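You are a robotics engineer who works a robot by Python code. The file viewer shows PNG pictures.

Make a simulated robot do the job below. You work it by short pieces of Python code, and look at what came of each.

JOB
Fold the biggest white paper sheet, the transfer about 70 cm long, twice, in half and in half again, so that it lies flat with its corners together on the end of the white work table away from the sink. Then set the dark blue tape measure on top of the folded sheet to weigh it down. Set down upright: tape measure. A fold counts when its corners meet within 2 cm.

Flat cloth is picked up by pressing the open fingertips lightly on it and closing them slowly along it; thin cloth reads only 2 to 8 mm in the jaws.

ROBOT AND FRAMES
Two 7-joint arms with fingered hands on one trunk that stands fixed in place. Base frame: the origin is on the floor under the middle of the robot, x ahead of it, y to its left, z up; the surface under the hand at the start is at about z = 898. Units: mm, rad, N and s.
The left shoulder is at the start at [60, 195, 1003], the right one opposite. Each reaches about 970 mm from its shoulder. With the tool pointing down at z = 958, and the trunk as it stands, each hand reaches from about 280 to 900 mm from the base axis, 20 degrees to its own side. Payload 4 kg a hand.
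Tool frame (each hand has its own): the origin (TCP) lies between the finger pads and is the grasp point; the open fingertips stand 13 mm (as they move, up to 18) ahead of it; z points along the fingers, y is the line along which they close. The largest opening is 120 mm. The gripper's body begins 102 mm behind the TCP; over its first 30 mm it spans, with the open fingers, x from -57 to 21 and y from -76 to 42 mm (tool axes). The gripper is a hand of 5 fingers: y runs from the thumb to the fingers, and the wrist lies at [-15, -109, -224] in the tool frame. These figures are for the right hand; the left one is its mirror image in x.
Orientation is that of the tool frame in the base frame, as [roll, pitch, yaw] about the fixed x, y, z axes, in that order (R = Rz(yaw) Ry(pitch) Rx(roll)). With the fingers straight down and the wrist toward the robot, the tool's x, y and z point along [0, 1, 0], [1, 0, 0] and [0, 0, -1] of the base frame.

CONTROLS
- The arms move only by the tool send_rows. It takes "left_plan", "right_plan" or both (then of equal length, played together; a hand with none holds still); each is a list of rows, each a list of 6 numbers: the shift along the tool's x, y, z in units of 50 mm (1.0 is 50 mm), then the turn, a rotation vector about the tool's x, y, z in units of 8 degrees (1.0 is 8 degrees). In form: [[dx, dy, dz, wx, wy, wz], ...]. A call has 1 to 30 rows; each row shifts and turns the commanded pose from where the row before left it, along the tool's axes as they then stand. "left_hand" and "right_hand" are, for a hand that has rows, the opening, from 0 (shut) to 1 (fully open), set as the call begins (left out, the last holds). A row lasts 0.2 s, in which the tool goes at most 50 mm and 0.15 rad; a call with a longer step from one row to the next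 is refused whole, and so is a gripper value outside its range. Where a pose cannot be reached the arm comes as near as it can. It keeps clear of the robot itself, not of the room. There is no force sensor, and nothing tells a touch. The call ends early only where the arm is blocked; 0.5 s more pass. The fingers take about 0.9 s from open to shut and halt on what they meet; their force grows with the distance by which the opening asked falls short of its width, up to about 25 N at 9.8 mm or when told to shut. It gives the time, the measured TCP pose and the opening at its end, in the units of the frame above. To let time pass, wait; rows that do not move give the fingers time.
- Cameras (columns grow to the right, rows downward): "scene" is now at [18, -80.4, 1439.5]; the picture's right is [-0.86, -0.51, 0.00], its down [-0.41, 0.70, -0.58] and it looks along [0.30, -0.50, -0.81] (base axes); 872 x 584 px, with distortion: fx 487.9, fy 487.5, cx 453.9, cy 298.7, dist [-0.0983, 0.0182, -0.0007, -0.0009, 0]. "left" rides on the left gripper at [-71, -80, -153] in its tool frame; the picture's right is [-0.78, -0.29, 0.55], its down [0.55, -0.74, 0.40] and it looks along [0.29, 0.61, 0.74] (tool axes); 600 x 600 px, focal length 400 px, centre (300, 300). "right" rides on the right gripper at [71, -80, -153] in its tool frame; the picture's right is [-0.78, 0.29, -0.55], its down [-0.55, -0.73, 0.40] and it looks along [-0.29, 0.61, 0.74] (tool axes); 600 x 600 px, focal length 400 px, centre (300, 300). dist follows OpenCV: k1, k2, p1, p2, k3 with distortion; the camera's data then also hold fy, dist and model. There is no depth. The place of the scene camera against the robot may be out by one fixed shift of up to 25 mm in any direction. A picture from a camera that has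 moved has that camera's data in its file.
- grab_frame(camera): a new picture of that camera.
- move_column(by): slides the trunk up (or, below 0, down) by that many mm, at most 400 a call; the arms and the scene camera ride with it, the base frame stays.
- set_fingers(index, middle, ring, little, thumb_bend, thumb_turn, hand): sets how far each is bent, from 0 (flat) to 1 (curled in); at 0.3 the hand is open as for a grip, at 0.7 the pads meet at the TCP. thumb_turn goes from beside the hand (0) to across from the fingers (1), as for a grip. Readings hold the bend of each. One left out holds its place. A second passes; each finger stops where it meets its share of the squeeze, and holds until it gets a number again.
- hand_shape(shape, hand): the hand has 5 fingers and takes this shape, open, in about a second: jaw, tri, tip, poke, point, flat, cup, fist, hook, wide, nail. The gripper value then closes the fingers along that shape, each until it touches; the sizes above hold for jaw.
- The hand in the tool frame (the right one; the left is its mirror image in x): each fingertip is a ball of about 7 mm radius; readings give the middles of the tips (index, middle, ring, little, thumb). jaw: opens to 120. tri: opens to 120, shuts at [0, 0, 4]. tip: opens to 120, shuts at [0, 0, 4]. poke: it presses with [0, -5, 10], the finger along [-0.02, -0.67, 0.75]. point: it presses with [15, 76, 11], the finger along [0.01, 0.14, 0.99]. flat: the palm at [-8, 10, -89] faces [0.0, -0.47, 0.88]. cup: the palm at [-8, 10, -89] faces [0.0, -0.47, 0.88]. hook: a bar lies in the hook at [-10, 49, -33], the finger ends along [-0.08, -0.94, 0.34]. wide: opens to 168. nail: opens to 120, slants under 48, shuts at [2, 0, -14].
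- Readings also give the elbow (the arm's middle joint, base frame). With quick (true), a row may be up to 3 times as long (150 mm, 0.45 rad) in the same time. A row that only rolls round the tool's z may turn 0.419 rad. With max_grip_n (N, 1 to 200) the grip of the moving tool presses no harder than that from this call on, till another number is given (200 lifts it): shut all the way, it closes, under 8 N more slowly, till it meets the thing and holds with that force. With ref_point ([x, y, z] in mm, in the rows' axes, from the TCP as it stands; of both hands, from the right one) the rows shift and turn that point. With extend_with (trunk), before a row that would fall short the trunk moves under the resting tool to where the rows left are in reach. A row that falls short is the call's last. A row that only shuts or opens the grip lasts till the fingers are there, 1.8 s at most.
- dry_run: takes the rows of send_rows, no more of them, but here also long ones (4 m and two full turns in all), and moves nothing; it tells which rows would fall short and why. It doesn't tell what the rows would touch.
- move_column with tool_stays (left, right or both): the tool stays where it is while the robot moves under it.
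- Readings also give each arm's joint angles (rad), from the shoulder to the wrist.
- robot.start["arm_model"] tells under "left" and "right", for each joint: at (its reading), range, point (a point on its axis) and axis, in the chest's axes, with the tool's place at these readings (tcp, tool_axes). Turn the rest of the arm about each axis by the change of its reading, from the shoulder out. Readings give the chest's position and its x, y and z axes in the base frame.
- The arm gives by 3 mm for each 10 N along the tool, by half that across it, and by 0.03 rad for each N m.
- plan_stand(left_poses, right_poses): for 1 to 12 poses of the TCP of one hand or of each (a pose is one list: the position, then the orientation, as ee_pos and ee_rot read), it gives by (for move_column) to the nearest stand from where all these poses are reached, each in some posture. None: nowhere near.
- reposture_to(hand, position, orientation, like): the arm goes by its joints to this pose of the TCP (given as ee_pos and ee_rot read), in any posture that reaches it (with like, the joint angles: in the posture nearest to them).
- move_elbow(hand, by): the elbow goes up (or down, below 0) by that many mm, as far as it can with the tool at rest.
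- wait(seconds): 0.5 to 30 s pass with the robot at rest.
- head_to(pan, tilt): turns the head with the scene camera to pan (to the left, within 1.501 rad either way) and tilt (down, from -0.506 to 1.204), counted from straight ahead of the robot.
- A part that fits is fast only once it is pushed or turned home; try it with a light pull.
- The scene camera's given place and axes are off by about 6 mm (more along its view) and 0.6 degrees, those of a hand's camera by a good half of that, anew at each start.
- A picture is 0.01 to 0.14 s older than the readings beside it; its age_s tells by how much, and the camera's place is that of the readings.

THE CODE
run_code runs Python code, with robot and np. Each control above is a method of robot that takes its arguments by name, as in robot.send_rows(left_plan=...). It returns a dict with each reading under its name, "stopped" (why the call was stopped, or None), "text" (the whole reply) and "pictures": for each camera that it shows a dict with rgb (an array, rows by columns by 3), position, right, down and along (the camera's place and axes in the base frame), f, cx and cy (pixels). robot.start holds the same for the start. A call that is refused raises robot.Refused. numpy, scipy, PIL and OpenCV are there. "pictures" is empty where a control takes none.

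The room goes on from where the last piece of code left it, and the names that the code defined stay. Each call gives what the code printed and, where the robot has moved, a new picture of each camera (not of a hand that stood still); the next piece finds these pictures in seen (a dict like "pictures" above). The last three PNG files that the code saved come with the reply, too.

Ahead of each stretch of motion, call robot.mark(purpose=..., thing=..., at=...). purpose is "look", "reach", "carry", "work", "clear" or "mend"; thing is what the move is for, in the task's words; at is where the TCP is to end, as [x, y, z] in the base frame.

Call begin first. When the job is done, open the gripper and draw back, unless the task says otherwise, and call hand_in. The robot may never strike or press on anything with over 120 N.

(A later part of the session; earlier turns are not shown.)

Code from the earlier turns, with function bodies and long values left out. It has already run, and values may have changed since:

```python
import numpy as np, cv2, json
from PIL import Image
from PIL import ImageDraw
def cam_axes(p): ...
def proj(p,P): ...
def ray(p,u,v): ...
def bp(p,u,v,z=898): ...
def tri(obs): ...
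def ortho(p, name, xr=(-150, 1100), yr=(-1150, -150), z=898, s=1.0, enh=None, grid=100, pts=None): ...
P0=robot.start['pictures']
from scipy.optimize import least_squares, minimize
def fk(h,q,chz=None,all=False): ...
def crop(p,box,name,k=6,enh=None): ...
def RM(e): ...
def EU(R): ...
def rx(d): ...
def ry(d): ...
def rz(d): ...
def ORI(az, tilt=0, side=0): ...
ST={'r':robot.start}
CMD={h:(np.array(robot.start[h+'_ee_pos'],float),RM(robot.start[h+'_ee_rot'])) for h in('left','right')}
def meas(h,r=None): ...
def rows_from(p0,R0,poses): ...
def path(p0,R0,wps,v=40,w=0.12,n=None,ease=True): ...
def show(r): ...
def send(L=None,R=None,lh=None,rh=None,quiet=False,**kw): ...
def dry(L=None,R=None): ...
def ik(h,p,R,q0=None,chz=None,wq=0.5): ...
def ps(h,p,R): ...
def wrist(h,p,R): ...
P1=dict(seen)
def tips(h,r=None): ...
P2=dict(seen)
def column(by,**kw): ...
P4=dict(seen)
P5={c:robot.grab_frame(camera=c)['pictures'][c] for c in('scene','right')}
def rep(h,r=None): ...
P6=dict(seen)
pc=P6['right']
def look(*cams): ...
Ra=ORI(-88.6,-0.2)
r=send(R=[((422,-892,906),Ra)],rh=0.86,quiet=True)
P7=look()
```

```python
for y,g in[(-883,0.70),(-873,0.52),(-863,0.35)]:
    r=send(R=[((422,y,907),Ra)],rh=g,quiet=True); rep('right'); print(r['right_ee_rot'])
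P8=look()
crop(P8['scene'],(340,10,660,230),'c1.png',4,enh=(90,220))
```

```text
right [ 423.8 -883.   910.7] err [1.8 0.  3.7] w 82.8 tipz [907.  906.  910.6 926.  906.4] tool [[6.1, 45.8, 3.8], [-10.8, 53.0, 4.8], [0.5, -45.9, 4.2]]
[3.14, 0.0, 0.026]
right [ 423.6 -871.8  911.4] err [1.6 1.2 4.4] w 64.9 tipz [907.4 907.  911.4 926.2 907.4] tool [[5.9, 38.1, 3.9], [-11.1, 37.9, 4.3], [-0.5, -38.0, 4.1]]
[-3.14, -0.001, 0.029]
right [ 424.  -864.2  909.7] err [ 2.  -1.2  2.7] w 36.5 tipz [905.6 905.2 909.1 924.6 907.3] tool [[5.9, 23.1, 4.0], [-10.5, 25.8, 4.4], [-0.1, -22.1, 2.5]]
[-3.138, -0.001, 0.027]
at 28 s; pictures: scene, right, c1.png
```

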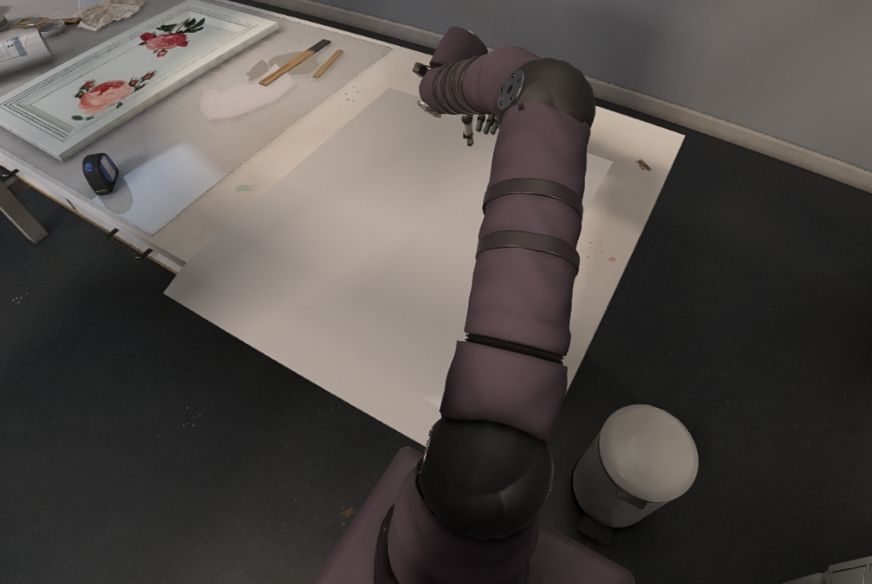

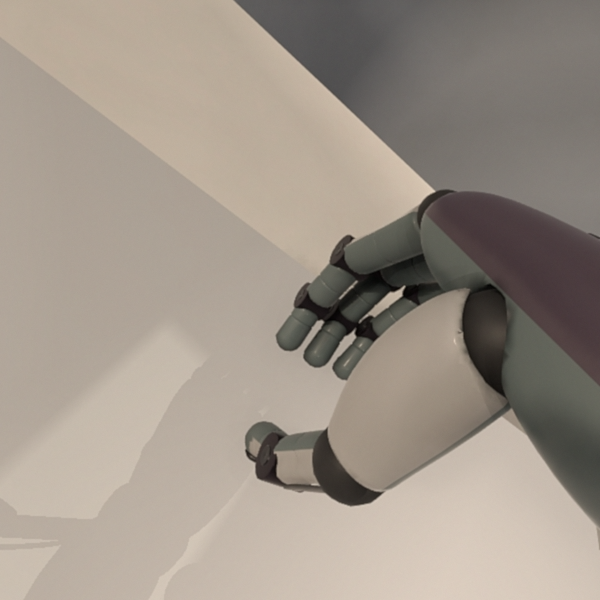

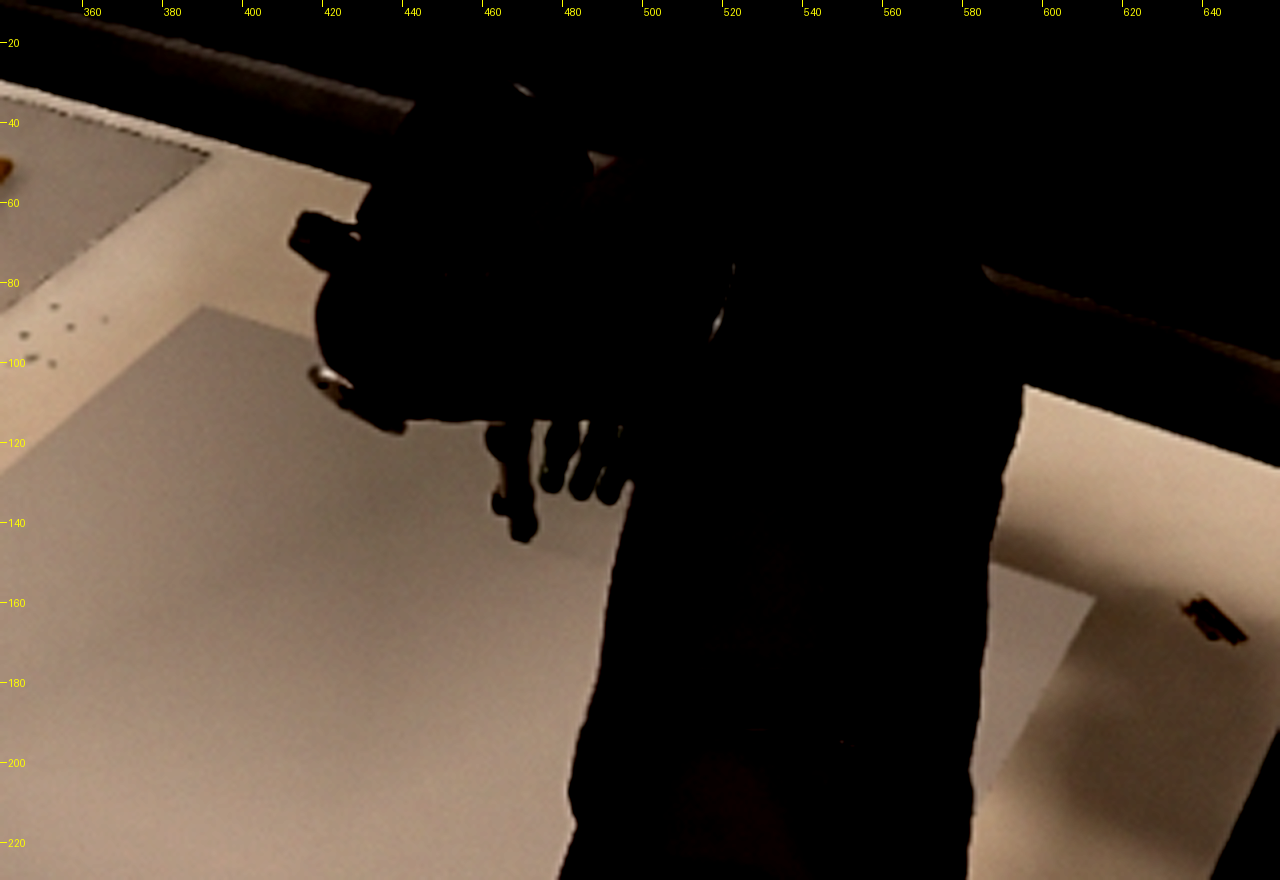

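```python
P8.update(look('left'))
ortho(P8['right'],'o_r.png',xr=(200,700),yr=(-1150,-750),enh=(120,220),s=2,pts=tips('right'))
ortho(P8['scene'],'o_s.png',xr=(-50,900),yr=(-1200,-150),enh=(60,220))
Image.fromarray(P8['left']['rgb']).save('c1.png')
```

```text
at 29 s; pictures: o_r.png, o_s.png, c1.png
```

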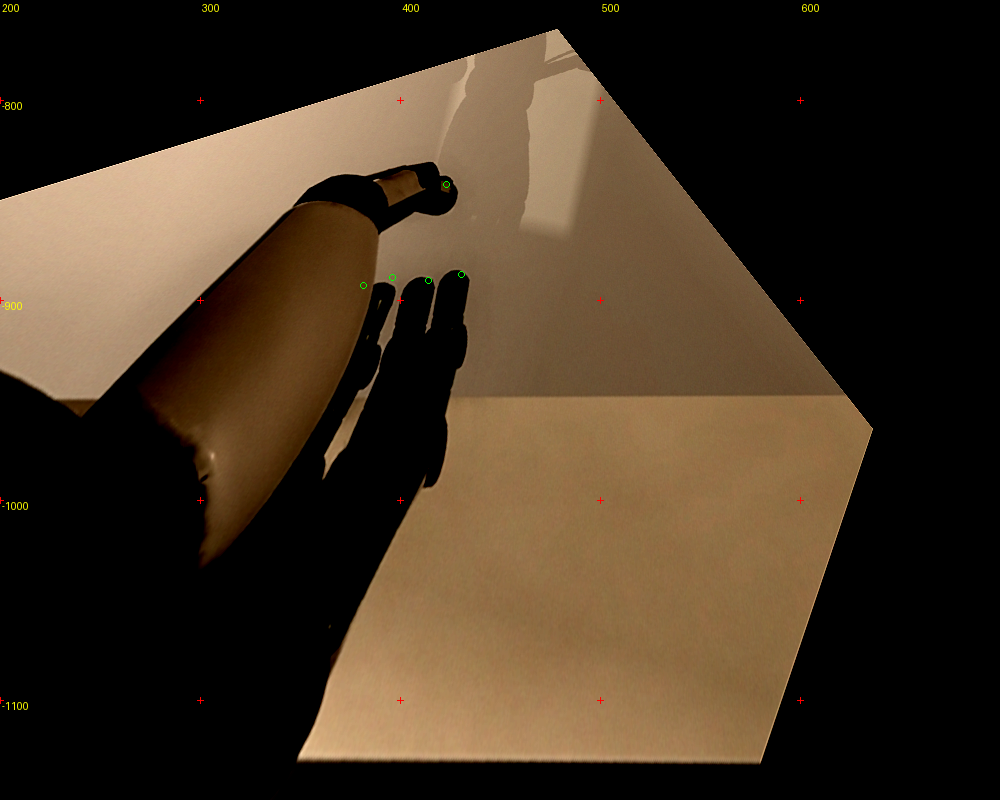

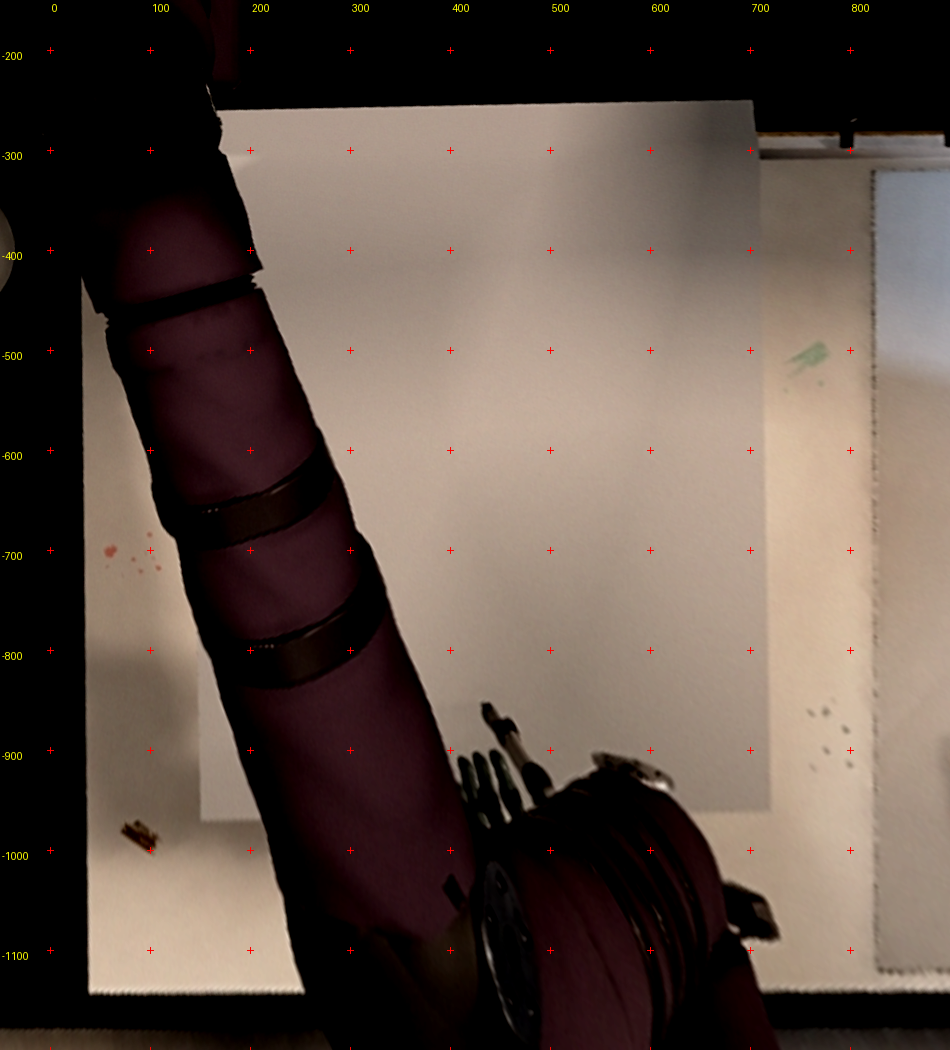

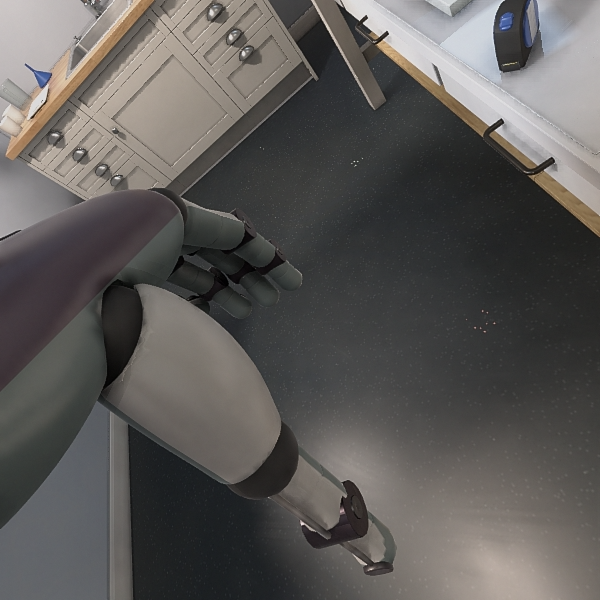

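```python
import matplotlib
```

```text
Traceback (most recent call last):
  File "code20", line 2, in <module>
    import matplotlib
ModuleNotFoundError: No module named 'matplotlib'
at 29 s; pictures: none, as the robot has not moved
```

```python
# heavy elastica, units of bending length L. s from lift-off point toward the gripped end (direction +u).
# theta'' = -( (V-(S-s))*cos - H*sin ),  H: force on the end along +u ; R0 = S-V reaction at lift-off
def shoot(H,R0,smax=8.0,ds=0.02):
    H=np.asarray(H,float);R0=np.asarray(R0,float)
    th=np.zeros(np.broadcast(H,R0).shape);k=th.copy();u=th.copy();z=th.copy();out=[]
    for i in range(int(smax/ds)):
        s=(i+.5)*ds
        th=th+k*ds/2
        k=k+ds*(-(s-R0)*np.cos(th)+H*np.sin(th))
        u=u+np.cos(th)*ds;z=z+np.sin(th)*ds
        th=th+k*ds/2
        out.append((u.copy(),z.copy(),th.copy(),k.copy()))
    return np.array(out)
Hs=np.arange(-1.6,1.01,0.1);Rs=np.arange(0.2,3.5,0.01)
HH,RR=np.meshgrid(Hs,Rs,indexing='ij');o=shoot(HH,RR)
sol=[]
for i in range(len(Hs)):
    for j in range(len(Rs)):
        k=o[:,3,i,j]; idx=np.where((k[:-1]>0)&(k[1:]<=0))[0]
        if len(idx):
            n=idx[0]; S=(n+1)*.02; u,z,th,_=o[n,:,i,j]
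            if z>0: sol.append((Hs[i],Rs[j],S,S-u,z,np.degrees(th),S-Rs[j]))
sol=np.array(sol)
for H in(0,-0.4,-0.8):
    a=sol[np.abs(sol[:,0]-H)<.01]; print('H',H)
    for row in a[::max(1,len(a)//14)]: print('  R0 %.2f S %.2f travel %.2f height %.2f angle %.0f V %.2f'%tuple(row[1:]))
I=Image.new('RGB',(1100,600),'white');d=ImageDraw.Draw(I)
for H,R0,S,t,z,th,V in sol:
    c=(0,0,0) if abs(H)<.01 else (255,0,0) if H<0 else (0,0,255)
    d.ellipse([t*100-1,580-z*100-1,t*100+1,580-z*100+1],fill=c)
for t in range(11): d.text((t*100,585),str(t),fill='black')
for z in range(6): d.text((0,580-z*100),str(z),fill='black')
I.save('c1.png')
```

```text
H 0
  R0 0.20 S 0.40 travel 0.00 height 0.00 angle 0 V 0.20
  R0 0.35 S 0.70 travel 0.00 height 0.01 angle 2 V 0.35
  R0 0.50 S 1.00 travel 0.00 height 0.04 angle 5 V 0.50
  R0 0.65 S 1.30 travel 0.01 height 0.12 angle 11 V 0.65
  R0 0.80 S 1.60 travel 0.03 height 0.27 angle 20 V 0.80
  R0 0.95 S 1.96 travel 0.12 height 0.56 angle 34 V 1.01
  R0 1.10 S 2.46 travel 0.42 height 1.12 angle 55 V 1.36
  R0 1.25 S 5.84 travel 4.32 height 2.37 angle 391 V 4.59
  R0 1.40 S 5.14 travel 3.87 height 1.42 angle 382 V 3.74
  R0 1.55 S 4.88 travel 3.74 height 1.03 angle 378 V 3.33
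  R0 1.70 S 4.74 travel 3.69 height 0.76 angle 374 V 3.04
  R0 1.85 S 4.66 travel 3.67 height 0.55 angle 371 V 2.81
  R0 2.00 S 4.60 travel 3.69 height 0.35 angle 368 V 2.60
  R0 2.15 S 4.58 travel 3.73 height 0.17 angle 364 V 2.43
H -0.4
  R0 0.20 S 0.38 travel 0.00 height 0.00 angle 0 V 0.18
  R0 0.37 S 0.72 travel 0.00 height 0.01 angle 2 V 0.35
  R0 0.54 S 1.04 travel 0.00 height 0.05 angle 6 V 0.50
  R0 0.71 S 1.34 travel 0.01 height 0.14 angle 12 V 0.63
  R0 0.88 S 1.62 travel 0.05 height 0.31 angle 22 V 0.74
  R0 1.05 S 1.90 travel 0.14 height 0.58 angle 36 V 0.85
  R0 1.22 S 2.24 travel 0.37 height 0.99 angle 54 V 1.02
  R0 1.39 S 2.76 travel 0.98 height 1.68 angle 80 V 1.37
  R0 1.56 S 5.76 travel 4.85 height 2.15 angle 390 V 4.20
  R0 1.73 S 5.30 travel 4.52 height 1.39 angle 382 V 3.57
  R0 1.90 S 5.10 travel 4.43 height 0.98 angle 377 V 3.20
  R0 2.07 S 5.02 travel 4.43 height 0.68 angle 373 V 2.95
  R0 2.24 S 4.98 travel 4.49 height 0.41 angle 368 V 2.74
  R0 2.41 S 5.00 travel 4.61 height 0.16 angle 363 V 2.59
  R0 3.48 S 2.84 travel 3.52 height 0.93 angle 193 V -0.64
H -0.8
  R0 0.20 S 0.38 travel 0.00 height 0.00 angle 0 V 0.18
  R0 0.43 S 0.82 travel 0.00 height 0.02 angle 3 V 0.39
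  R0 0.66 S 1.18 travel 0.01 height 0.09 angle 9 V 0.52
  R0 0.89 S 1.50 travel 0.03 height 0.26 angle 20 V 0.61
  R0 1.12 S 1.80 travel 0.12 height 0.53 angle 35 V 0.68
  R0 1.35 S 2.06 travel 0.33 height 0.90 angle 54 V 0.71
  R0 1.58 S 2.34 travel 0.73 height 1.34 angle 76 V 0.76
  R0 1.81 S 2.76 travel 1.52 height 1.88 angle 101 V 0.95
  R0 2.04 S 6.20 travel 6.27 height 2.38 angle 393 V 4.16
  R0 2.27 S 5.84 travel 6.06 height 1.51 angle 384 V 3.57
  R0 2.50 S 5.82 travel 6.29 height 1.06 angle 378 V 3.32
  R0 2.73 S 5.98 travel 6.85 height 0.81 angle 374 V 3.25
  R0 2.96 S 6.42 travel 7.94 height 0.92 angle 375 V 3.46
  R0 3.19 S 2.60 travel 2.79 height 1.40 angle 164 V -0.59
  R0 3.42 S 2.38 travel 2.47 height 1.28 angle 164 V -1.04
at 29 s; pictures: c1.png
```

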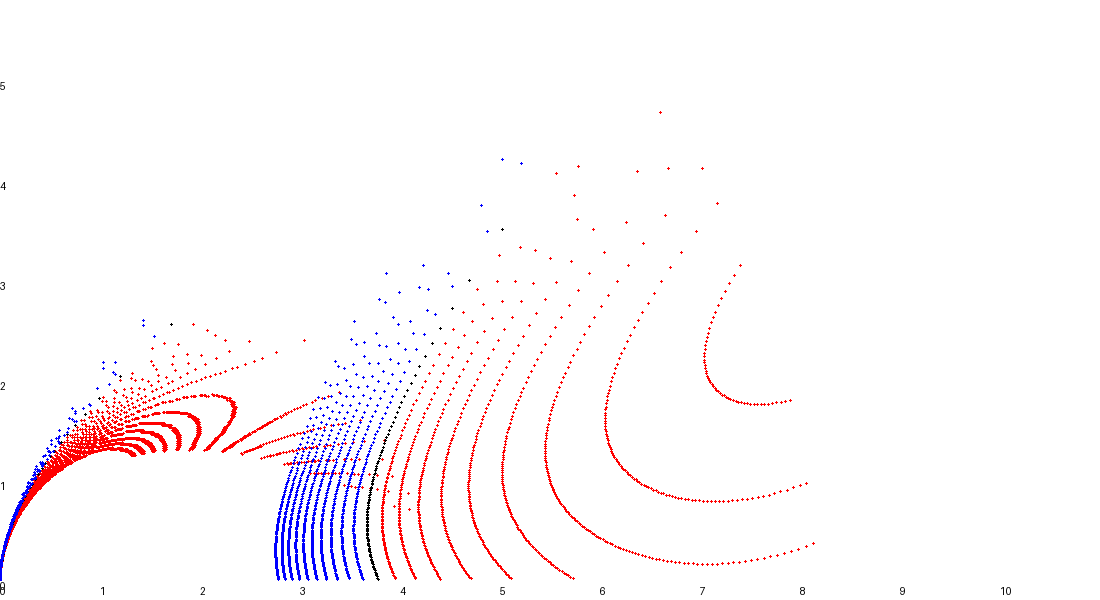

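```python
def strip(Ltot,L,target,th0=None,N=35,clamp=None):
    # chain from the far end (u=0) to the gripped end; flat: gripped end at u=Ltot. energies in units of w
    a=Ltot/N; B=L**3
    def f(th):
        c,s=np.cos(th),np.sin(th); u=np.cumsum(a*c); z=np.cumsum(a*s)
        d=np.diff(th); E=B/(2*a)*(d**2).sum(); g=np.zeros(N); g[1:]+=B/a*d; g[:-1]-=B/a*d
        wz=np.full(N,a); wz[-1]=a/2
        pen=np.minimum(z,0); E+=(wz*z).sum()+50*(pen**2).sum()
        fz=wz+100*pen; fu=np.zeros(N)
        if target is not None:
            e=np.array([u[-1]-target[0],z[-1]-target[1]]); E+=25*(e**2).sum(); fu[-1]+=50*e[0]; fz[-1]+=50*e[1]
        Fz=np.cumsum(fz[::-1])[::-1]; Fu=np.cumsum(fu[::-1])[::-1]
        g+=a*(c*Fz-s*Fu)
        if clamp is not None: E+=B/a*(th[-1]-clamp)**2; g[-1]+=2*B/a*(th[-1]-clamp)
        return E/1e4,g/1e4
    s=minimize(f,np.linspace(0,.2,N) if th0 is None else th0,jac=True,method='BFGS',options=dict(gtol=1e-5,maxiter=3000))
    th=s.x; u=np.r_[0,np.cumsum(a*np.cos(th))]; z=np.r_[0,np.cumsum(a*np.sin(th))]
    F=(-50*(u[-1]-target[0]),-50*(z[-1]-target[1])) if target is not None else (0,0)
    return th,u,z,F
I=Image.new('RGB',(1500,900),'white');d=ImageDraw.Draw(I)
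for row,L in enumerate((70,90)):
  for col,Hm in enumerate((220,300)):
    th=None; print('L',L,'top',Hm)
    for t in np.linspace(0.06,0.97,14):
        tg=(350+350*np.cos(np.pi*t),Hm*np.sin(np.pi*t))
        th,u,z,F=strip(700,L,tg,th)
        d.line([(col*750+20+a,row*450+430-b) for a,b in zip(u,z)],fill='black')
        print('  u %4.0f z %4.0f ang %4.0f H %5.0f V %5.0f ratio %.2f'%(tg[0],tg[1],np.degrees(th[-1]),F[0],F[1],F[0]/(700-F[1])))
    th,u,z,F=strip(700,L,None,th); d.line([(col*750+20+a,row*450+430-b) for a,b in zip(u,z)],fill='red')
I.save('c1.png')
```

```text
L 70 top 220
  u  694 z   41 ang   30 H    79 V   100 ratio 0.13
  u  671 z   87 ang   51 H    53 V   134 ratio 0.09
  u  633 z  129 ang   72 H     8 V   139 ratio 0.01
  u  581 z  165 ang   91 H   -22 V   139 ratio -0.04
  u  519 z  193 ang  106 H   -43 V   139 ratio -0.08
  u  448 z  211 ang  117 H   -58 V   139 ratio -0.10
  u  372 z  220 ang  124 H   -65 V   137 ratio -0.12
  u  295 z  217 ang  128 H   -67 V   135 ratio -0.12
  u  221 z  205 ang  129 H   -61 V   134 ratio -0.11
  u  153 z  182 ang  126 H   -47 V   133 ratio -0.08
  u   95 z  151 ang  114 H   -14 V   136 ratio -0.03
  u   49 z  112 ang  106 H    10 V   126 ratio 0.02
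  u   17 z   68 ang  128 H     2 V    94 ratio 0.00
  u    2 z   21 ang  160 H    -3 V    59 ratio -0.00
L 70 top 300
  u  694 z   56 ang   30 H   213 V   163 ratio 0.40
  u  671 z  119 ang   44 H   230 V   257 ratio 0.52
  u  633 z  176 ang   58 H   153 V   286 ratio 0.37
  u  581 z  225 ang   72 H    78 V   288 ratio 0.19
  u  519 z  263 ang   85 H    21 V   277 ratio 0.05
  u  448 z  288 ang   95 H   -21 V   261 ratio -0.05
  u  372 z  299 ang  104 H   -49 V   242 ratio -0.11
  u  295 z  296 ang  110 H   -64 V   219 ratio -0.13
  u  221 z  279 ang  115 H   -67 V   197 ratio -0.13
  u  153 z  248 ang  117 H   -59 V   177 ratio -0.11
  u   95 z  205 ang  115 H   -42 V   164 ratio -0.08
  u   49 z  153 ang   92 H    15 V   164 ratio 0.03
  u   17 z   93 ang  115 H     7 V   109 ratio 0.01
  u    2 z   28 ang  155 H    -2 V    64 ratio -0.00
L 90 top 220
  u  694 z   41 ang   27 H    41 V    97 ratio 0.07
  u  671 z   87 ang   49 H    -3 V   111 ratio -0.00
  u  633 z  129 ang   72 H   -42 V   104 ratio -0.07
  u  581 z  165 ang   92 H   -61 V   101 ratio -0.10
  u  519 z  193 ang  109 H   -72 V   103 ratio -0.12
  u  448 z  211 ang  123 H   -79 V   104 ratio -0.13
  u  372 z  220 ang  134 H   -83 V   105 ratio -0.14
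  u  295 z  217 ang  141 H   -84 V   105 ratio -0.14
  u  221 z  205 ang  147 H   -79 V   104 ratio -0.13
  u  153 z  182 ang  150 H   -69 V   102 ratio -0.12
  u   95 z  151 ang  153 H   -54 V   101 ratio -0.09
  u   49 z  112 ang  155 H   -34 V   100 ratio -0.06
  u   17 z   68 ang  156 H   -12 V   101 ratio -0.02
  u    2 z   21 ang  160 H     7 V    99 ratio 0.01
L 90 top 300
  u  694 z   56 ang   28 H   185 V   159 ratio 0.34
  u  671 z  119 ang   43 H   207 V   249 ratio 0.46
  u  633 z  176 ang   58 H   131 V   274 ratio 0.31
  u  581 z  225 ang   73 H    58 V   273 ratio 0.14
  u  519 z  263 ang   87 H     2 V   260 ratio 0.00
  u  448 z  288 ang   99 H   -39 V   241 ratio -0.08
  u  372 z  299 ang  110 H   -66 V   219 ratio -0.14
  u  295 z  296 ang  119 H   -82 V   197 ratio -0.16
  u  221 z  279 ang  127 H   -86 V   171 ratio -0.16
  u  153 z  248 ang  134 H   -82 V   150 ratio -0.15
  u   95 z  205 ang  141 H   -67 V   129 ratio -0.12
  u   49 z  153 ang  146 H   -48 V   115 ratio -0.08
  u   17 z   93 ang  151 H   -20 V   106 ratio -0.03
  u    2 z   28 ang  157 H     7 V   104 ratio 0.01
at 29 s; pictures: c1.png
```

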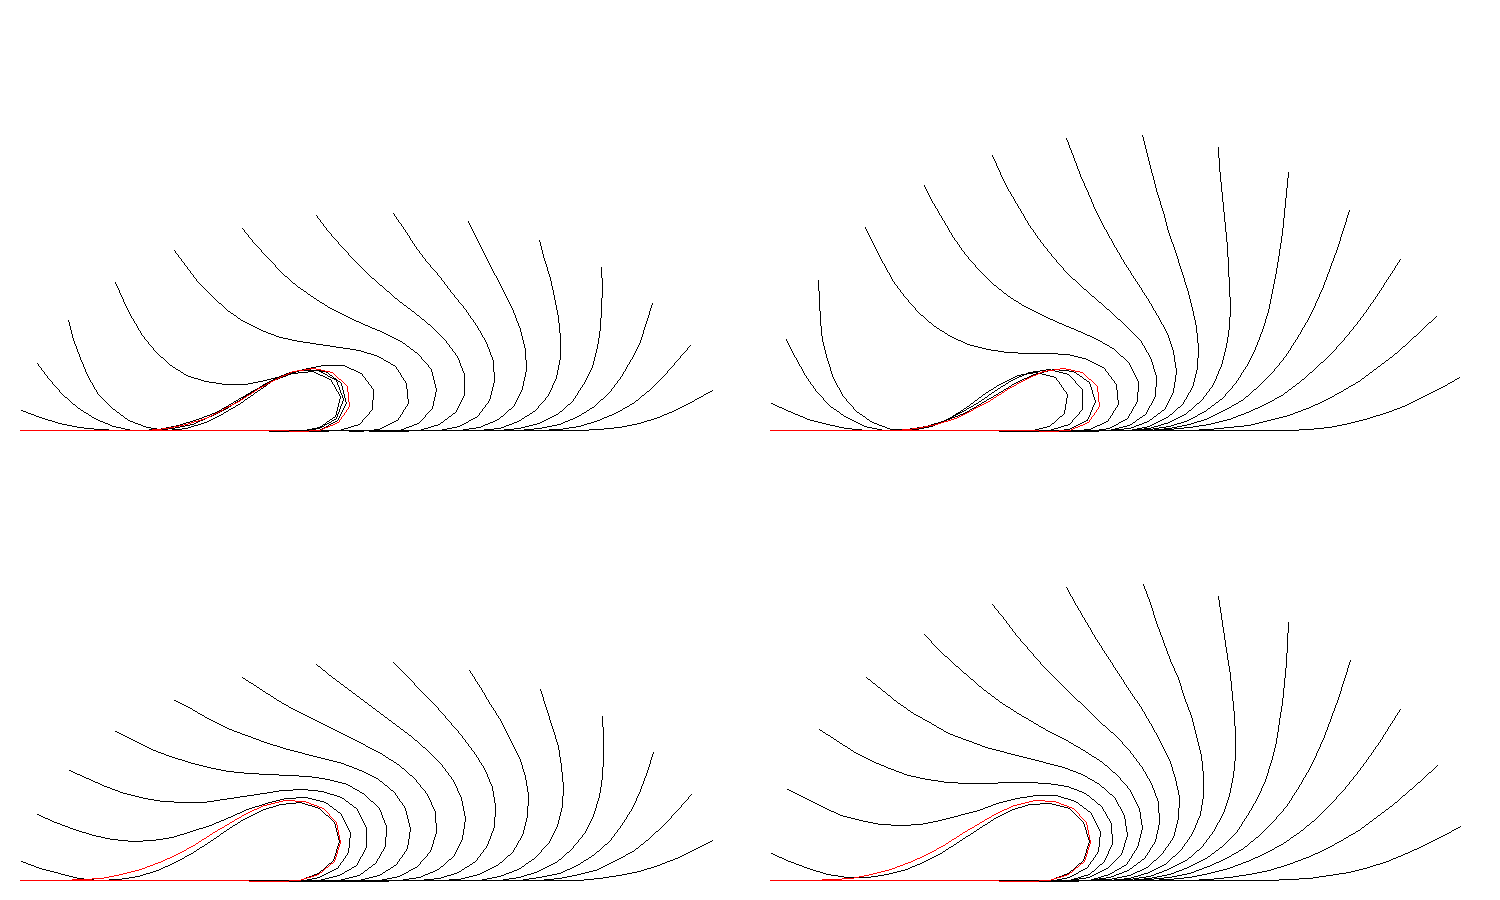

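```python
def track(h,poses,q0=None,chz=None,pr=True,every=4):
    q=np.array(ST['r'][h+'_joint angles'] if q0 is None else q0); chz=chz or ST['r']['chest position'][2]; out=[]
    for i,(p,R) in enumerate(poses):
        q,e=ik(h,np.array(p),R,q,chz); pts=fk(h,q,chz,True)[2]; out.append((q,e,pts))
        if pr and(i%every==0 or i==len(poses)-1): print('  ',i,np.round(p),'e %.0f'%e,q.round(2),'elb',pts[3].round(),'wr',pts[5].round())
    return out
def foldwps(G0,x,y0,yf,H=230,phimax=115,pre=0):
    w=[]
    for t,phi in[(.12,30),(.27,75),(.42,100),(.6,phimax),(.8,phimax),(.93,phimax)]:
        w.append(((x,(y0+yf)/2+(y0-yf)/2*np.cos(np.pi*t),898+H*np.sin(np.pi*t)),rx(max(phi-pre,0))@G0))
    return w
for az in(-90,-70,-55):
  for tilt in(75,60):
    G0=rx(90-tilt)@ORI(az,90); pg=np.array([410,-268,895.])
    pre=pg-G0[:,2]*60
    a=path(*CMD['right'],[((420,-700,1050),ORI(-88,10)),((410,-300,1050),rx(45)@ORI(az,90)),(pre,G0),(pg,G0)],v=48,w=.14)
    print(az,tilt,len(a),dry(R=a[::2] if len(a)>30 else a)[:260])
```

```text
-90 75 22 right hand would fall short: row 17, 18, 19, 20, 21, 22 (row 17: the arm would meet the other arm; short by 11.0 mm and 0.035 rad; another posture of the arm reaches the last pose; with extend_with the robot looks for a place from which the rows are in reach)

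-90 60 22 right hand would fall short: row 18, 19, 20, 21, 22 (row 18: the arm would meet the other arm; short by 25.0 mm and 0.035 rad; another posture of the arm reaches the last pose; with extend_with the robot looks for a place from which the rows are in reach)
righ
-70 75 23 right hand would fall short: row 11, 12, 13, 14, 15, 16, 17, 18, 19, 20, 21 (row 11: joint 4 at its end (1 is at the shoulder); short by 8.0 mm and 0.017 rad; another posture of the arm reaches the last pose; with extend_with the robot looks for a place from w
-70 60 22 right hand would fall short: row 11, 12, 13, 14, 15, 16, 17, 18, 19, 20 (row 11: joint 4 at its end (1 is at the shoulder); short by 12.0 mm and 0.017 rad; another posture of the arm reaches the last pose; with extend_with the robot looks for a place from whic
-55 75 23 right hand would fall short: row 11, 12, 13, 14, 15, 16, 17, 18, 19, 20, 21, 23 (row 11: joint 4, 7 at its end (1 is at the shoulder); short by 31.0 mm and 0.052 rad; another posture of the arm reaches the last pose; with extend_with the robot looks for a plac
-55 60 23 right hand would fall short: row 11, 12, 13, 14, 15, 16, 17, 18, 19, 20, 21 (row 11: joint 4 at its end (1 is at the shoulder); short by 19.0 mm and 0.035 rad; another posture of the arm reaches the last pose; with extend_with the robot looks for a place from
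at 29 s; pictures: scene, right
```

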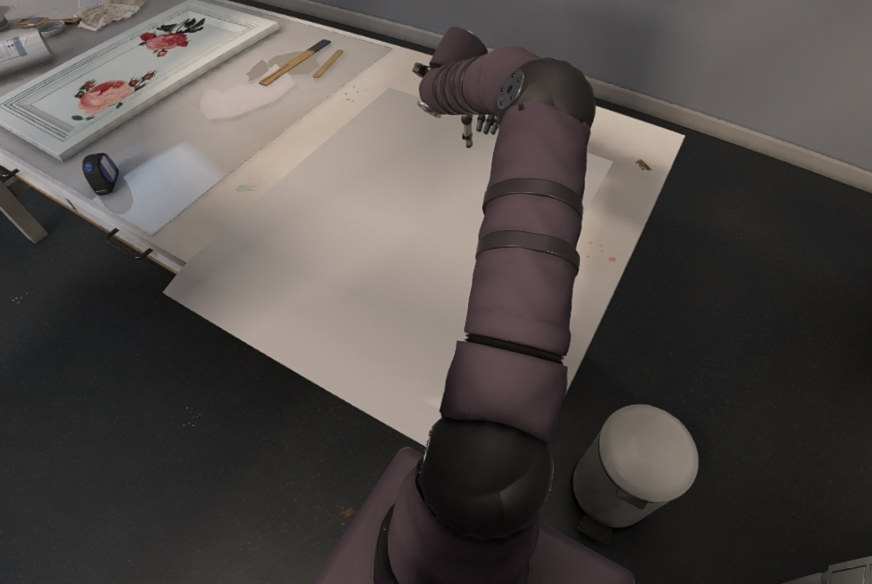

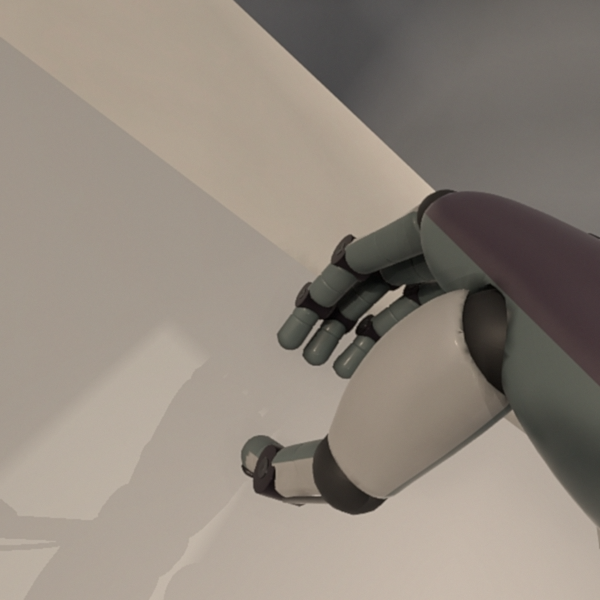

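```python
for az,tilt in[(-90,70),(-80,70)]:
    G0=rx(90-tilt)@ORI(az,90); pg=np.array([410,-268,895.]); pre=pg-G0[:,2]*60
    a=path(*CMD['right'],[((420,-700,1030),ORI(-88,10)),((410,-300,1010),rx(50)@ORI(az,90)),(pre,G0),(pg,G0)],v=48,w=.14)
    b=path(pg,G0,foldwps(G0,410,-268,-925,pre=90-tilt,phimax=90))
    print(az,tilt); o=track('right',a,every=3); print(' fold'); o2=track('right',b,q0=o[-1][0],every=3)
```

```text
-90 70
   0 [ 422. -846.  926.] e 0 [ 1.24  0.67  0.5   1.34 -1.46  0.76  1.52] elb [ 156. -494. 1276.] wr [ 404. -734. 1148.]
   3 [ 421. -746. 1017.] e 0 [ 1.22  0.31  0.51  1.8  -1.58  0.8   1.83] elb [ 124. -422. 1378.] wr [ 401. -611. 1225.]
   6 [ 418. -630. 1029.] e 0 [ 1.14  0.12  0.57  2.19 -1.78  0.96  2.23] elb [ 108. -368. 1419.] wr [ 399. -466. 1216.]
   9 [ 414. -489. 1025.] e 0 [ 0.93  0.13  0.72  2.49 -1.74  1.4   2.57] elb [ 124. -355. 1423.] wr [ 396. -297. 1182.]
   12 [ 411. -358. 1017.] e 0 [-1.22  0.72 -1.09  2.54 -1.15  1.07  2.72] elb [ 175.  -76. 1427.] wr [ 395. -142. 1140.]
   15 [ 410. -266.  993.] e 0 [-1.23  1.04 -0.76  2.38 -0.84  1.29  2.8 ] elb [ 191.   26. 1359.] wr [ 395.  -26. 1059.]
   18 [ 410. -212.  916.] e 0 [-1.14  1.52 -0.56  2.07 -0.67  1.56  2.9 ] elb [ 225.  105. 1207.] wr [395.  36. 891.]
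   20 [ 410. -268.  895.] e 0 [-1.07  1.59 -0.6   2.12 -0.72  1.43  2.97] elb [ 247.   99. 1182.] wr [395. -21. 869.]
 fold
   0 [ 410. -273.  919.] e 0 [-1.1   1.5  -0.64  2.2  -0.75  1.39  2.95] elb [ 239.   95. 1213.] wr [395. -25. 904.]
   3 [ 410. -304. 1005.] e 0 [-1.23  1.09 -0.87  2.43 -0.91  1.22  2.81] elb [ 194.   35. 1348.] wr [ 395.  -61. 1057.]
   6 [ 410. -338. 1042.] e 0 [-1.35  0.69 -1.16  2.5  -1.04  1.1   2.6 ] elb [ 144.  -75. 1437.] wr [ 395. -127. 1174.]
   9 [ 410. -389. 1077.] e 0 [-1.64  0.38 -1.68  2.42 -1.03  1.03  2.22] elb [  88. -184. 1467.] wr [ 395. -236. 1273.]
   12 [ 410. -502. 1120.] e 0 [-1.72  0.2  -2.11  2.04 -0.76  0.99  1.57] elb [  84. -263. 1461.] wr [ 395. -425. 1356.]
   15 [ 410. -619. 1119.] e 0 [-1.66 -0.02 -2.16  1.86 -0.99  1.    1.51] elb [  93. -337. 1436.] wr [ 395. -527. 1351.]
   18 [ 410. -733. 1111.] e 0 [-1.68 -0.26 -2.23  1.62 -1.22  1.02  1.45] elb [ 101. -411. 1391.] wr [ 395. -624. 1335.]
   21 [ 410. -839. 1053.] e 0 [-1.76 -0.57 -2.31  1.27 -1.36  1.02  1.31] elb [ 126. -481. 1311.] wr [ 395. -730. 1277.]
   24 [ 410. -909.  965.] e 0 [-1.85 -0.86 -2.37  0.92 -1.44  0.97  1.17] elb [ 163. -516. 1219.] wr [ 395. -801. 1189.]
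   25 [ 410. -917.  948.] e 0 [-1.86 -0.91 -2.38  0.86 -1.45  0.96  1.15] elb [ 170. -519. 1203.] wr [ 395. -808. 1172.]
-80 70
   0 [ 422. -846.  926.] e 0 [ 1.24  0.67  0.5   1.34 -1.46  0.76  1.52] elb [ 156. -494. 1276.] wr [ 404. -734. 1148.]
   3 [ 421. -746. 1017.] e 0 [ 1.22  0.31  0.51  1.8  -1.58  0.8   1.83] elb [ 124. -422. 1378.] wr [ 401. -611. 1225.]
   6 [ 419. -630. 1029.] e 0 [ 1.16  0.1   0.56  2.21 -1.81  0.92  2.27] elb [ 105. -364. 1422.] wr [ 392. -466. 1216.]
   9 [ 416. -489. 1025.] e 0 [ 1.59  0.42  1.43  2.54 -1.94  1.66  2.55] elb [  94. -444. 1362.] wr [ 378. -298. 1181.]
   12 [ 413. -358. 1017.] e 0 [-1.43  1.52 -1.36  2.54 -0.34  0.39  2.16] elb [ 144.  126. 1240.] wr [ 364. -145. 1137.]
   15 [ 407. -266.  993.] e 0 [-1.65  1.7  -1.06  2.41 -0.24  0.76  2.33] elb [  65.  155. 1174.] wr [ 353.  -31. 1055.]
   18 [ 400. -212.  916.] e 0 [-1.68  2.   -0.76  2.12 -0.21  1.15  2.51] elb [  52.  156. 1060.] wr [346.  29. 889.]
   20 [ 410. -268.  895.] e 0 [-1.53  2.03 -0.75  2.16 -0.3   1.03  2.66] elb [  96.  152. 1048.] wr [356. -26. 867.]
 fold
   0 [ 410. -273.  919.] e 0 [-1.55  1.98 -0.8   2.23 -0.31  0.97  2.63] elb [  92.  156. 1068.] wr [356. -30. 901.]
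   3 [ 410. -304. 1005.] e 0 [-1.58  1.71 -1.09  2.48 -0.39  0.67  2.45] elb [  91.  154. 1171.] wr [ 356.  -65. 1053.]
   6 [ 410. -338. 1042.] e 0 [-1.53  1.44 -1.42  2.54 -0.33  0.46  2.1 ] elb [ 112.  119. 1271.] wr [ 357. -130. 1169.]
   9 [ 410. -389. 1077.] e 0 [-1.49  0.98 -1.74  2.46 -0.42  0.46  1.8 ] elb [ 120.    5. 1401.] wr [ 357. -237. 1267.]
   12 [ 410. -502. 1120.] e 0 [-1.49  0.42 -2.05  2.1  -0.44  0.7   1.4 ] elb [ 103. -189. 1466.] wr [ 357. -424. 1351.]
   15 [ 410. -619. 1119.] e 0 [-1.27  0.17 -1.95  1.93 -0.75  0.68  1.44] elb [ 106. -283. 1454.] wr [ 357. -527. 1345.]
   18 [ 410. -733. 1111.] e 0 [-1.36 -0.21 -1.98  1.72 -1.21  0.82  1.55] elb [  75. -399. 1402.] wr [ 357. -624. 1329.]
   21 [ 410. -839. 1053.] e 0 [-1.55 -0.56 -2.12  1.39 -1.4   0.88  1.42] elb [  86. -484. 1316.] wr [ 357. -730. 1271.]
   24 [ 410. -909.  965.] e 0 [-1.67 -0.83 -2.21  1.09 -1.5   0.84  1.3 ] elb [ 117. -525. 1228.] wr [ 357. -801. 1183.]
   25 [ 410. -917.  948.] e 0 [-1.69 -0.87 -2.22  1.04 -1.51  0.82  1.29] elb [ 123. -528. 1214.] wr [ 357. -808. 1166.]
at 29 s; pictures: none, as the robot has not moved
```

```python
GL=ORI(-95,90)
def GLp(phi): return rx(phi)@GL
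pgL=np.array([495,-268,896.]); preL=np.array([500,-185,905.])
a=path(*CMD['left'],[((560,-110,1030),rx(55)@ORI(-60,90)),(preL,GLp(20))],v=45,w=.135)
a2=path(preL,GLp(20),[(pgL,GLp(20))],v=20)
b=path(pgL,GLp(20),[((495,-285,975),GLp(40)),((495,-355,1060),GLp(65)),((495,-450,1095),GLp(70))])
print(len(a),len(a2),len(b))
print(dry(L=a+a2+b[1::2]))
o=track('left',a+a2+b,every=3)
```

```text
19 6 11
every row is in reach
left fingertips at the last pose, as now bent (base frame): [[488.0, -495.0, 1113.0], [504.0, -496.0, 1112.0], [522.0, -495.0, 1115.0], [538.0, -490.0, 1131.0], [494.0, -369.0, 1068.0]]
   0 [ 603.  -40. 1166.] e 0 [-1.42  0.78 -1.09  1.58  0.13  0.66  0.37] elb [ 132.   40. 1424.] wr [ 486.  -17. 1385.]
   3 [ 598.  -52. 1138.] e 0 [-1.42  0.59 -0.96  1.86  0.1   0.2   0.06] elb [ 122.   98. 1449.] wr [ 453.   20. 1328.]
   6 [ 586.  -71. 1103.] e 0 [-1.04  0.39 -0.51  2.12 -0.2  -0.23 -0.1 ] elb [ 158.  178. 1454.] wr [ 438.   55. 1258.]
   9 [ 571.  -93. 1061.] e 0 [-0.75  0.45 -0.35  2.27 -0.7  -0.68 -0.07] elb [ 203.  188. 1438.] wr [ 444.   83. 1183.]
   12 [ 554. -118. 1015.] e 0 [-0.56  0.64 -0.32  2.24 -1.05 -1.07 -0.1 ] elb [ 269.  175. 1399.] wr [ 475.  101. 1105.]
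   15 [ 527. -152.  958.] e 0 [-0.35  0.95 -0.23  2.06 -1.29 -1.43  0.04] elb [ 351.  163. 1313.] wr [514.  94. 990.]
   18 [ 500. -185.  905.] e 0 [-0.25  1.26 -0.16  1.81 -1.43 -1.66  0.15] elb [ 397.  146. 1209.] wr [534.  60. 879.]
   21 [ 497. -227.  900.] e 0 [-0.29  1.31 -0.11  1.76 -1.37 -1.6   0.15] elb [ 396.  123. 1200.] wr [532.  18. 874.]
   24 [ 495. -268.  896.] e 0 [-0.33  1.36 -0.06  1.69 -1.32 -1.55  0.16] elb [ 393.  102. 1188.] wr [529. -23. 870.]
   27 [ 495. -280.  960.] e 0 [-0.49  1.07 -0.11  1.85 -1.27 -1.27  0.33] elb [ 350.   99. 1293.] wr [ 529.  -37. 1002.]
   30 [ 495. -319. 1029.] e 0 [-0.71  0.9  -0.2   1.77 -1.43 -0.91  0.75] elb [ 290.   82. 1358.] wr [ 529. -102. 1146.]
   33 [ 495. -395. 1079.] e 0 [-0.92  1.   -0.35  1.39 -1.77 -0.83  1.35] elb [ 262.   21. 1347.] wr [ 529. -209. 1242.]
   35 [ 495. -450. 1095.] e 0 [-0.97  1.17 -0.43  1.07 -1.86 -0.89  1.63] elb [ 264.  -21. 1307.] wr [ 529. -272. 1266.]
at 29 s; pictures: scene
```

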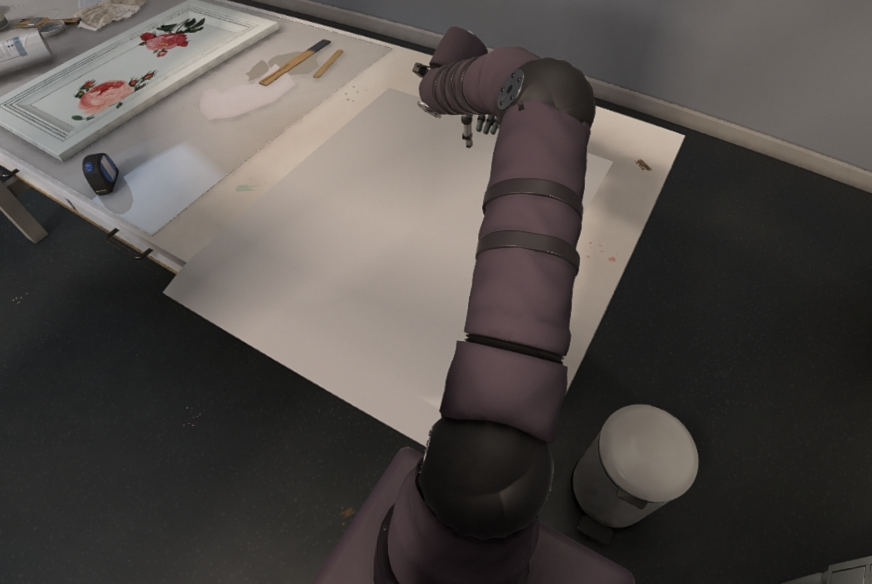

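```python
robot.mark(purpose='reach',thing='near edge of the big white paper sheet',at=list(map(float,preL)))
r=send(L=a,lh=0.45)
```

```text
left [ 499.1 -183.4  907.7] [ 1.918  0.031 -0.077] w 53.5 err [-0.9  1.6  2.7] 0.3 q [-0.12  1.22 -0.02  1.84 -1.52 -1.54  0.13] elb [ 402.  187. 1204.]
right [ 424.2 -864.7  910.2] [-3.14e+00 -1.00e-03  2.90e-02] w 42.5 err [ 2.2 -1.7  3.2] 0.3 q [ 1.24  0.73  0.51  1.24 -1.42  0.77  1.44] elb [ 161. -506. 1253.]
clock 33.9 chest [2.9, -1.7, 1111.2] stopped None
at 34 s; pictures: scene, left
```

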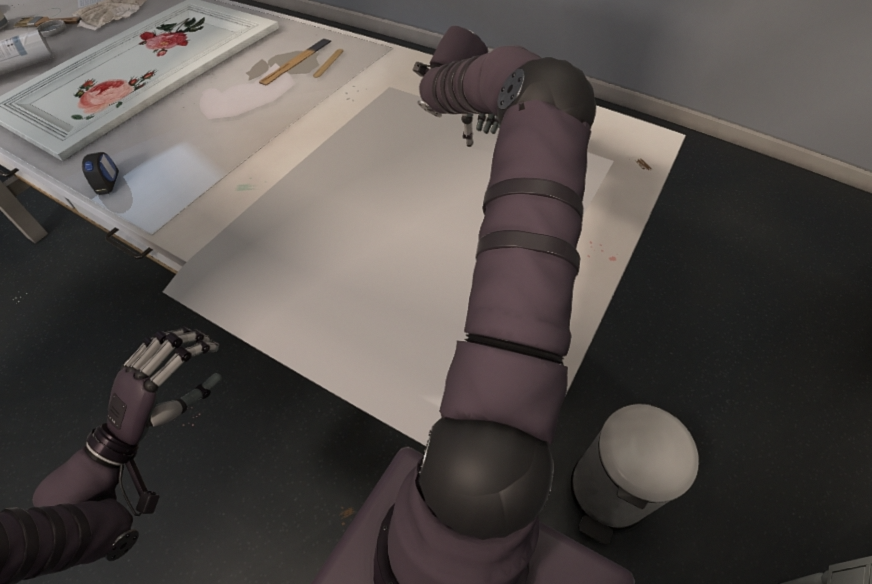

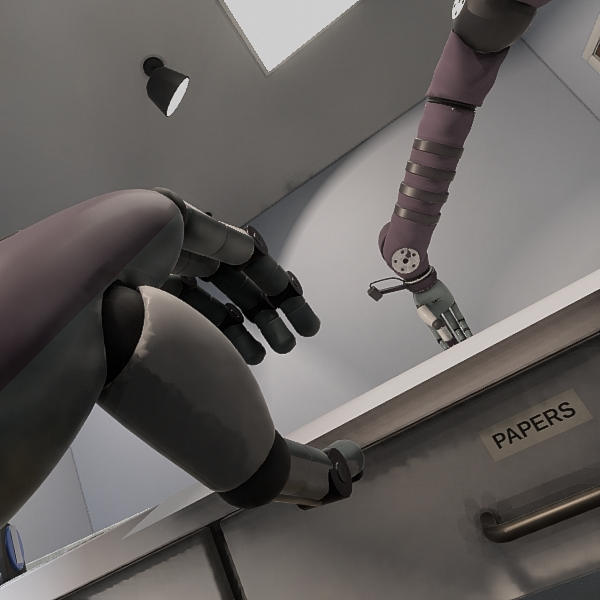

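```python
P9=dict(seen); r9=ST['r']
def mosaic(items,name,k=8,half=16,enh=None):
    W=2*half*k; n=len(items); cols=min(n,5); rows=(n+cols-1)//cols
    I=Image.new('RGB',(cols*W,rows*W))
    for i,(p,u,v) in enumerate(items):
        M=np.array([[1/k,0,u-half+.5/k],[0,1/k,v-half+.5/k]])
        im=cv2.warpAffine(p['rgb'],M,(W,W),flags=cv2.INTER_CUBIC|cv2.WARP_INVERSE_MAP).astype(float)
        lo,hi=np.percentile(im,[1,99]); im=np.clip((im-lo)*255/(hi-lo+1e-6),0,255).astype(np.uint8)
        J=Image.fromarray(im); d=ImageDraw.Draw(J); c=W/2
        for t in range(-half,half+1,4): d.line([c+t*k,0,c+t*k,4],fill='yellow'); d.line([0,c+t*k,4,c+t*k],fill='yellow')
        d.line([c-5,c,c+5,c],fill='red'); d.line([c,c-5,c,c+5],fill='red'); d.text((8,8),'%d: %.1f,%.1f'%(i,u,v),fill='cyan')
        I.paste(J,((i%cols)*W,(i//cols)*W))
    I.save(name)
items=[(P0['scene'],121.3,190),(P0['right'],156.5,136.5),(P0['left'],564,69),(P5['scene'],152,235),(P5['scene'],392,47),
(P5['scene'],685,135),(P1['right'],527,198),(P2['right'],561.5,177.5),(P2['scene'],703,90.5),(P0['scene'],410.5,24.5),
(P0['right'],501,447.5),(P0['scene'],374,41),(P1['scene'],330,216),(P2['scene'],332,243),(P8['scene'],470,141),
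(P9['scene'],215,380),(P9['scene'],213,347),(P9['scene'],163,292),(P9['left'],122,537),(P4['left'],552,122)]
mosaic(items,'c1.png')
```

```text
at 34 s; pictures: c1.png
```

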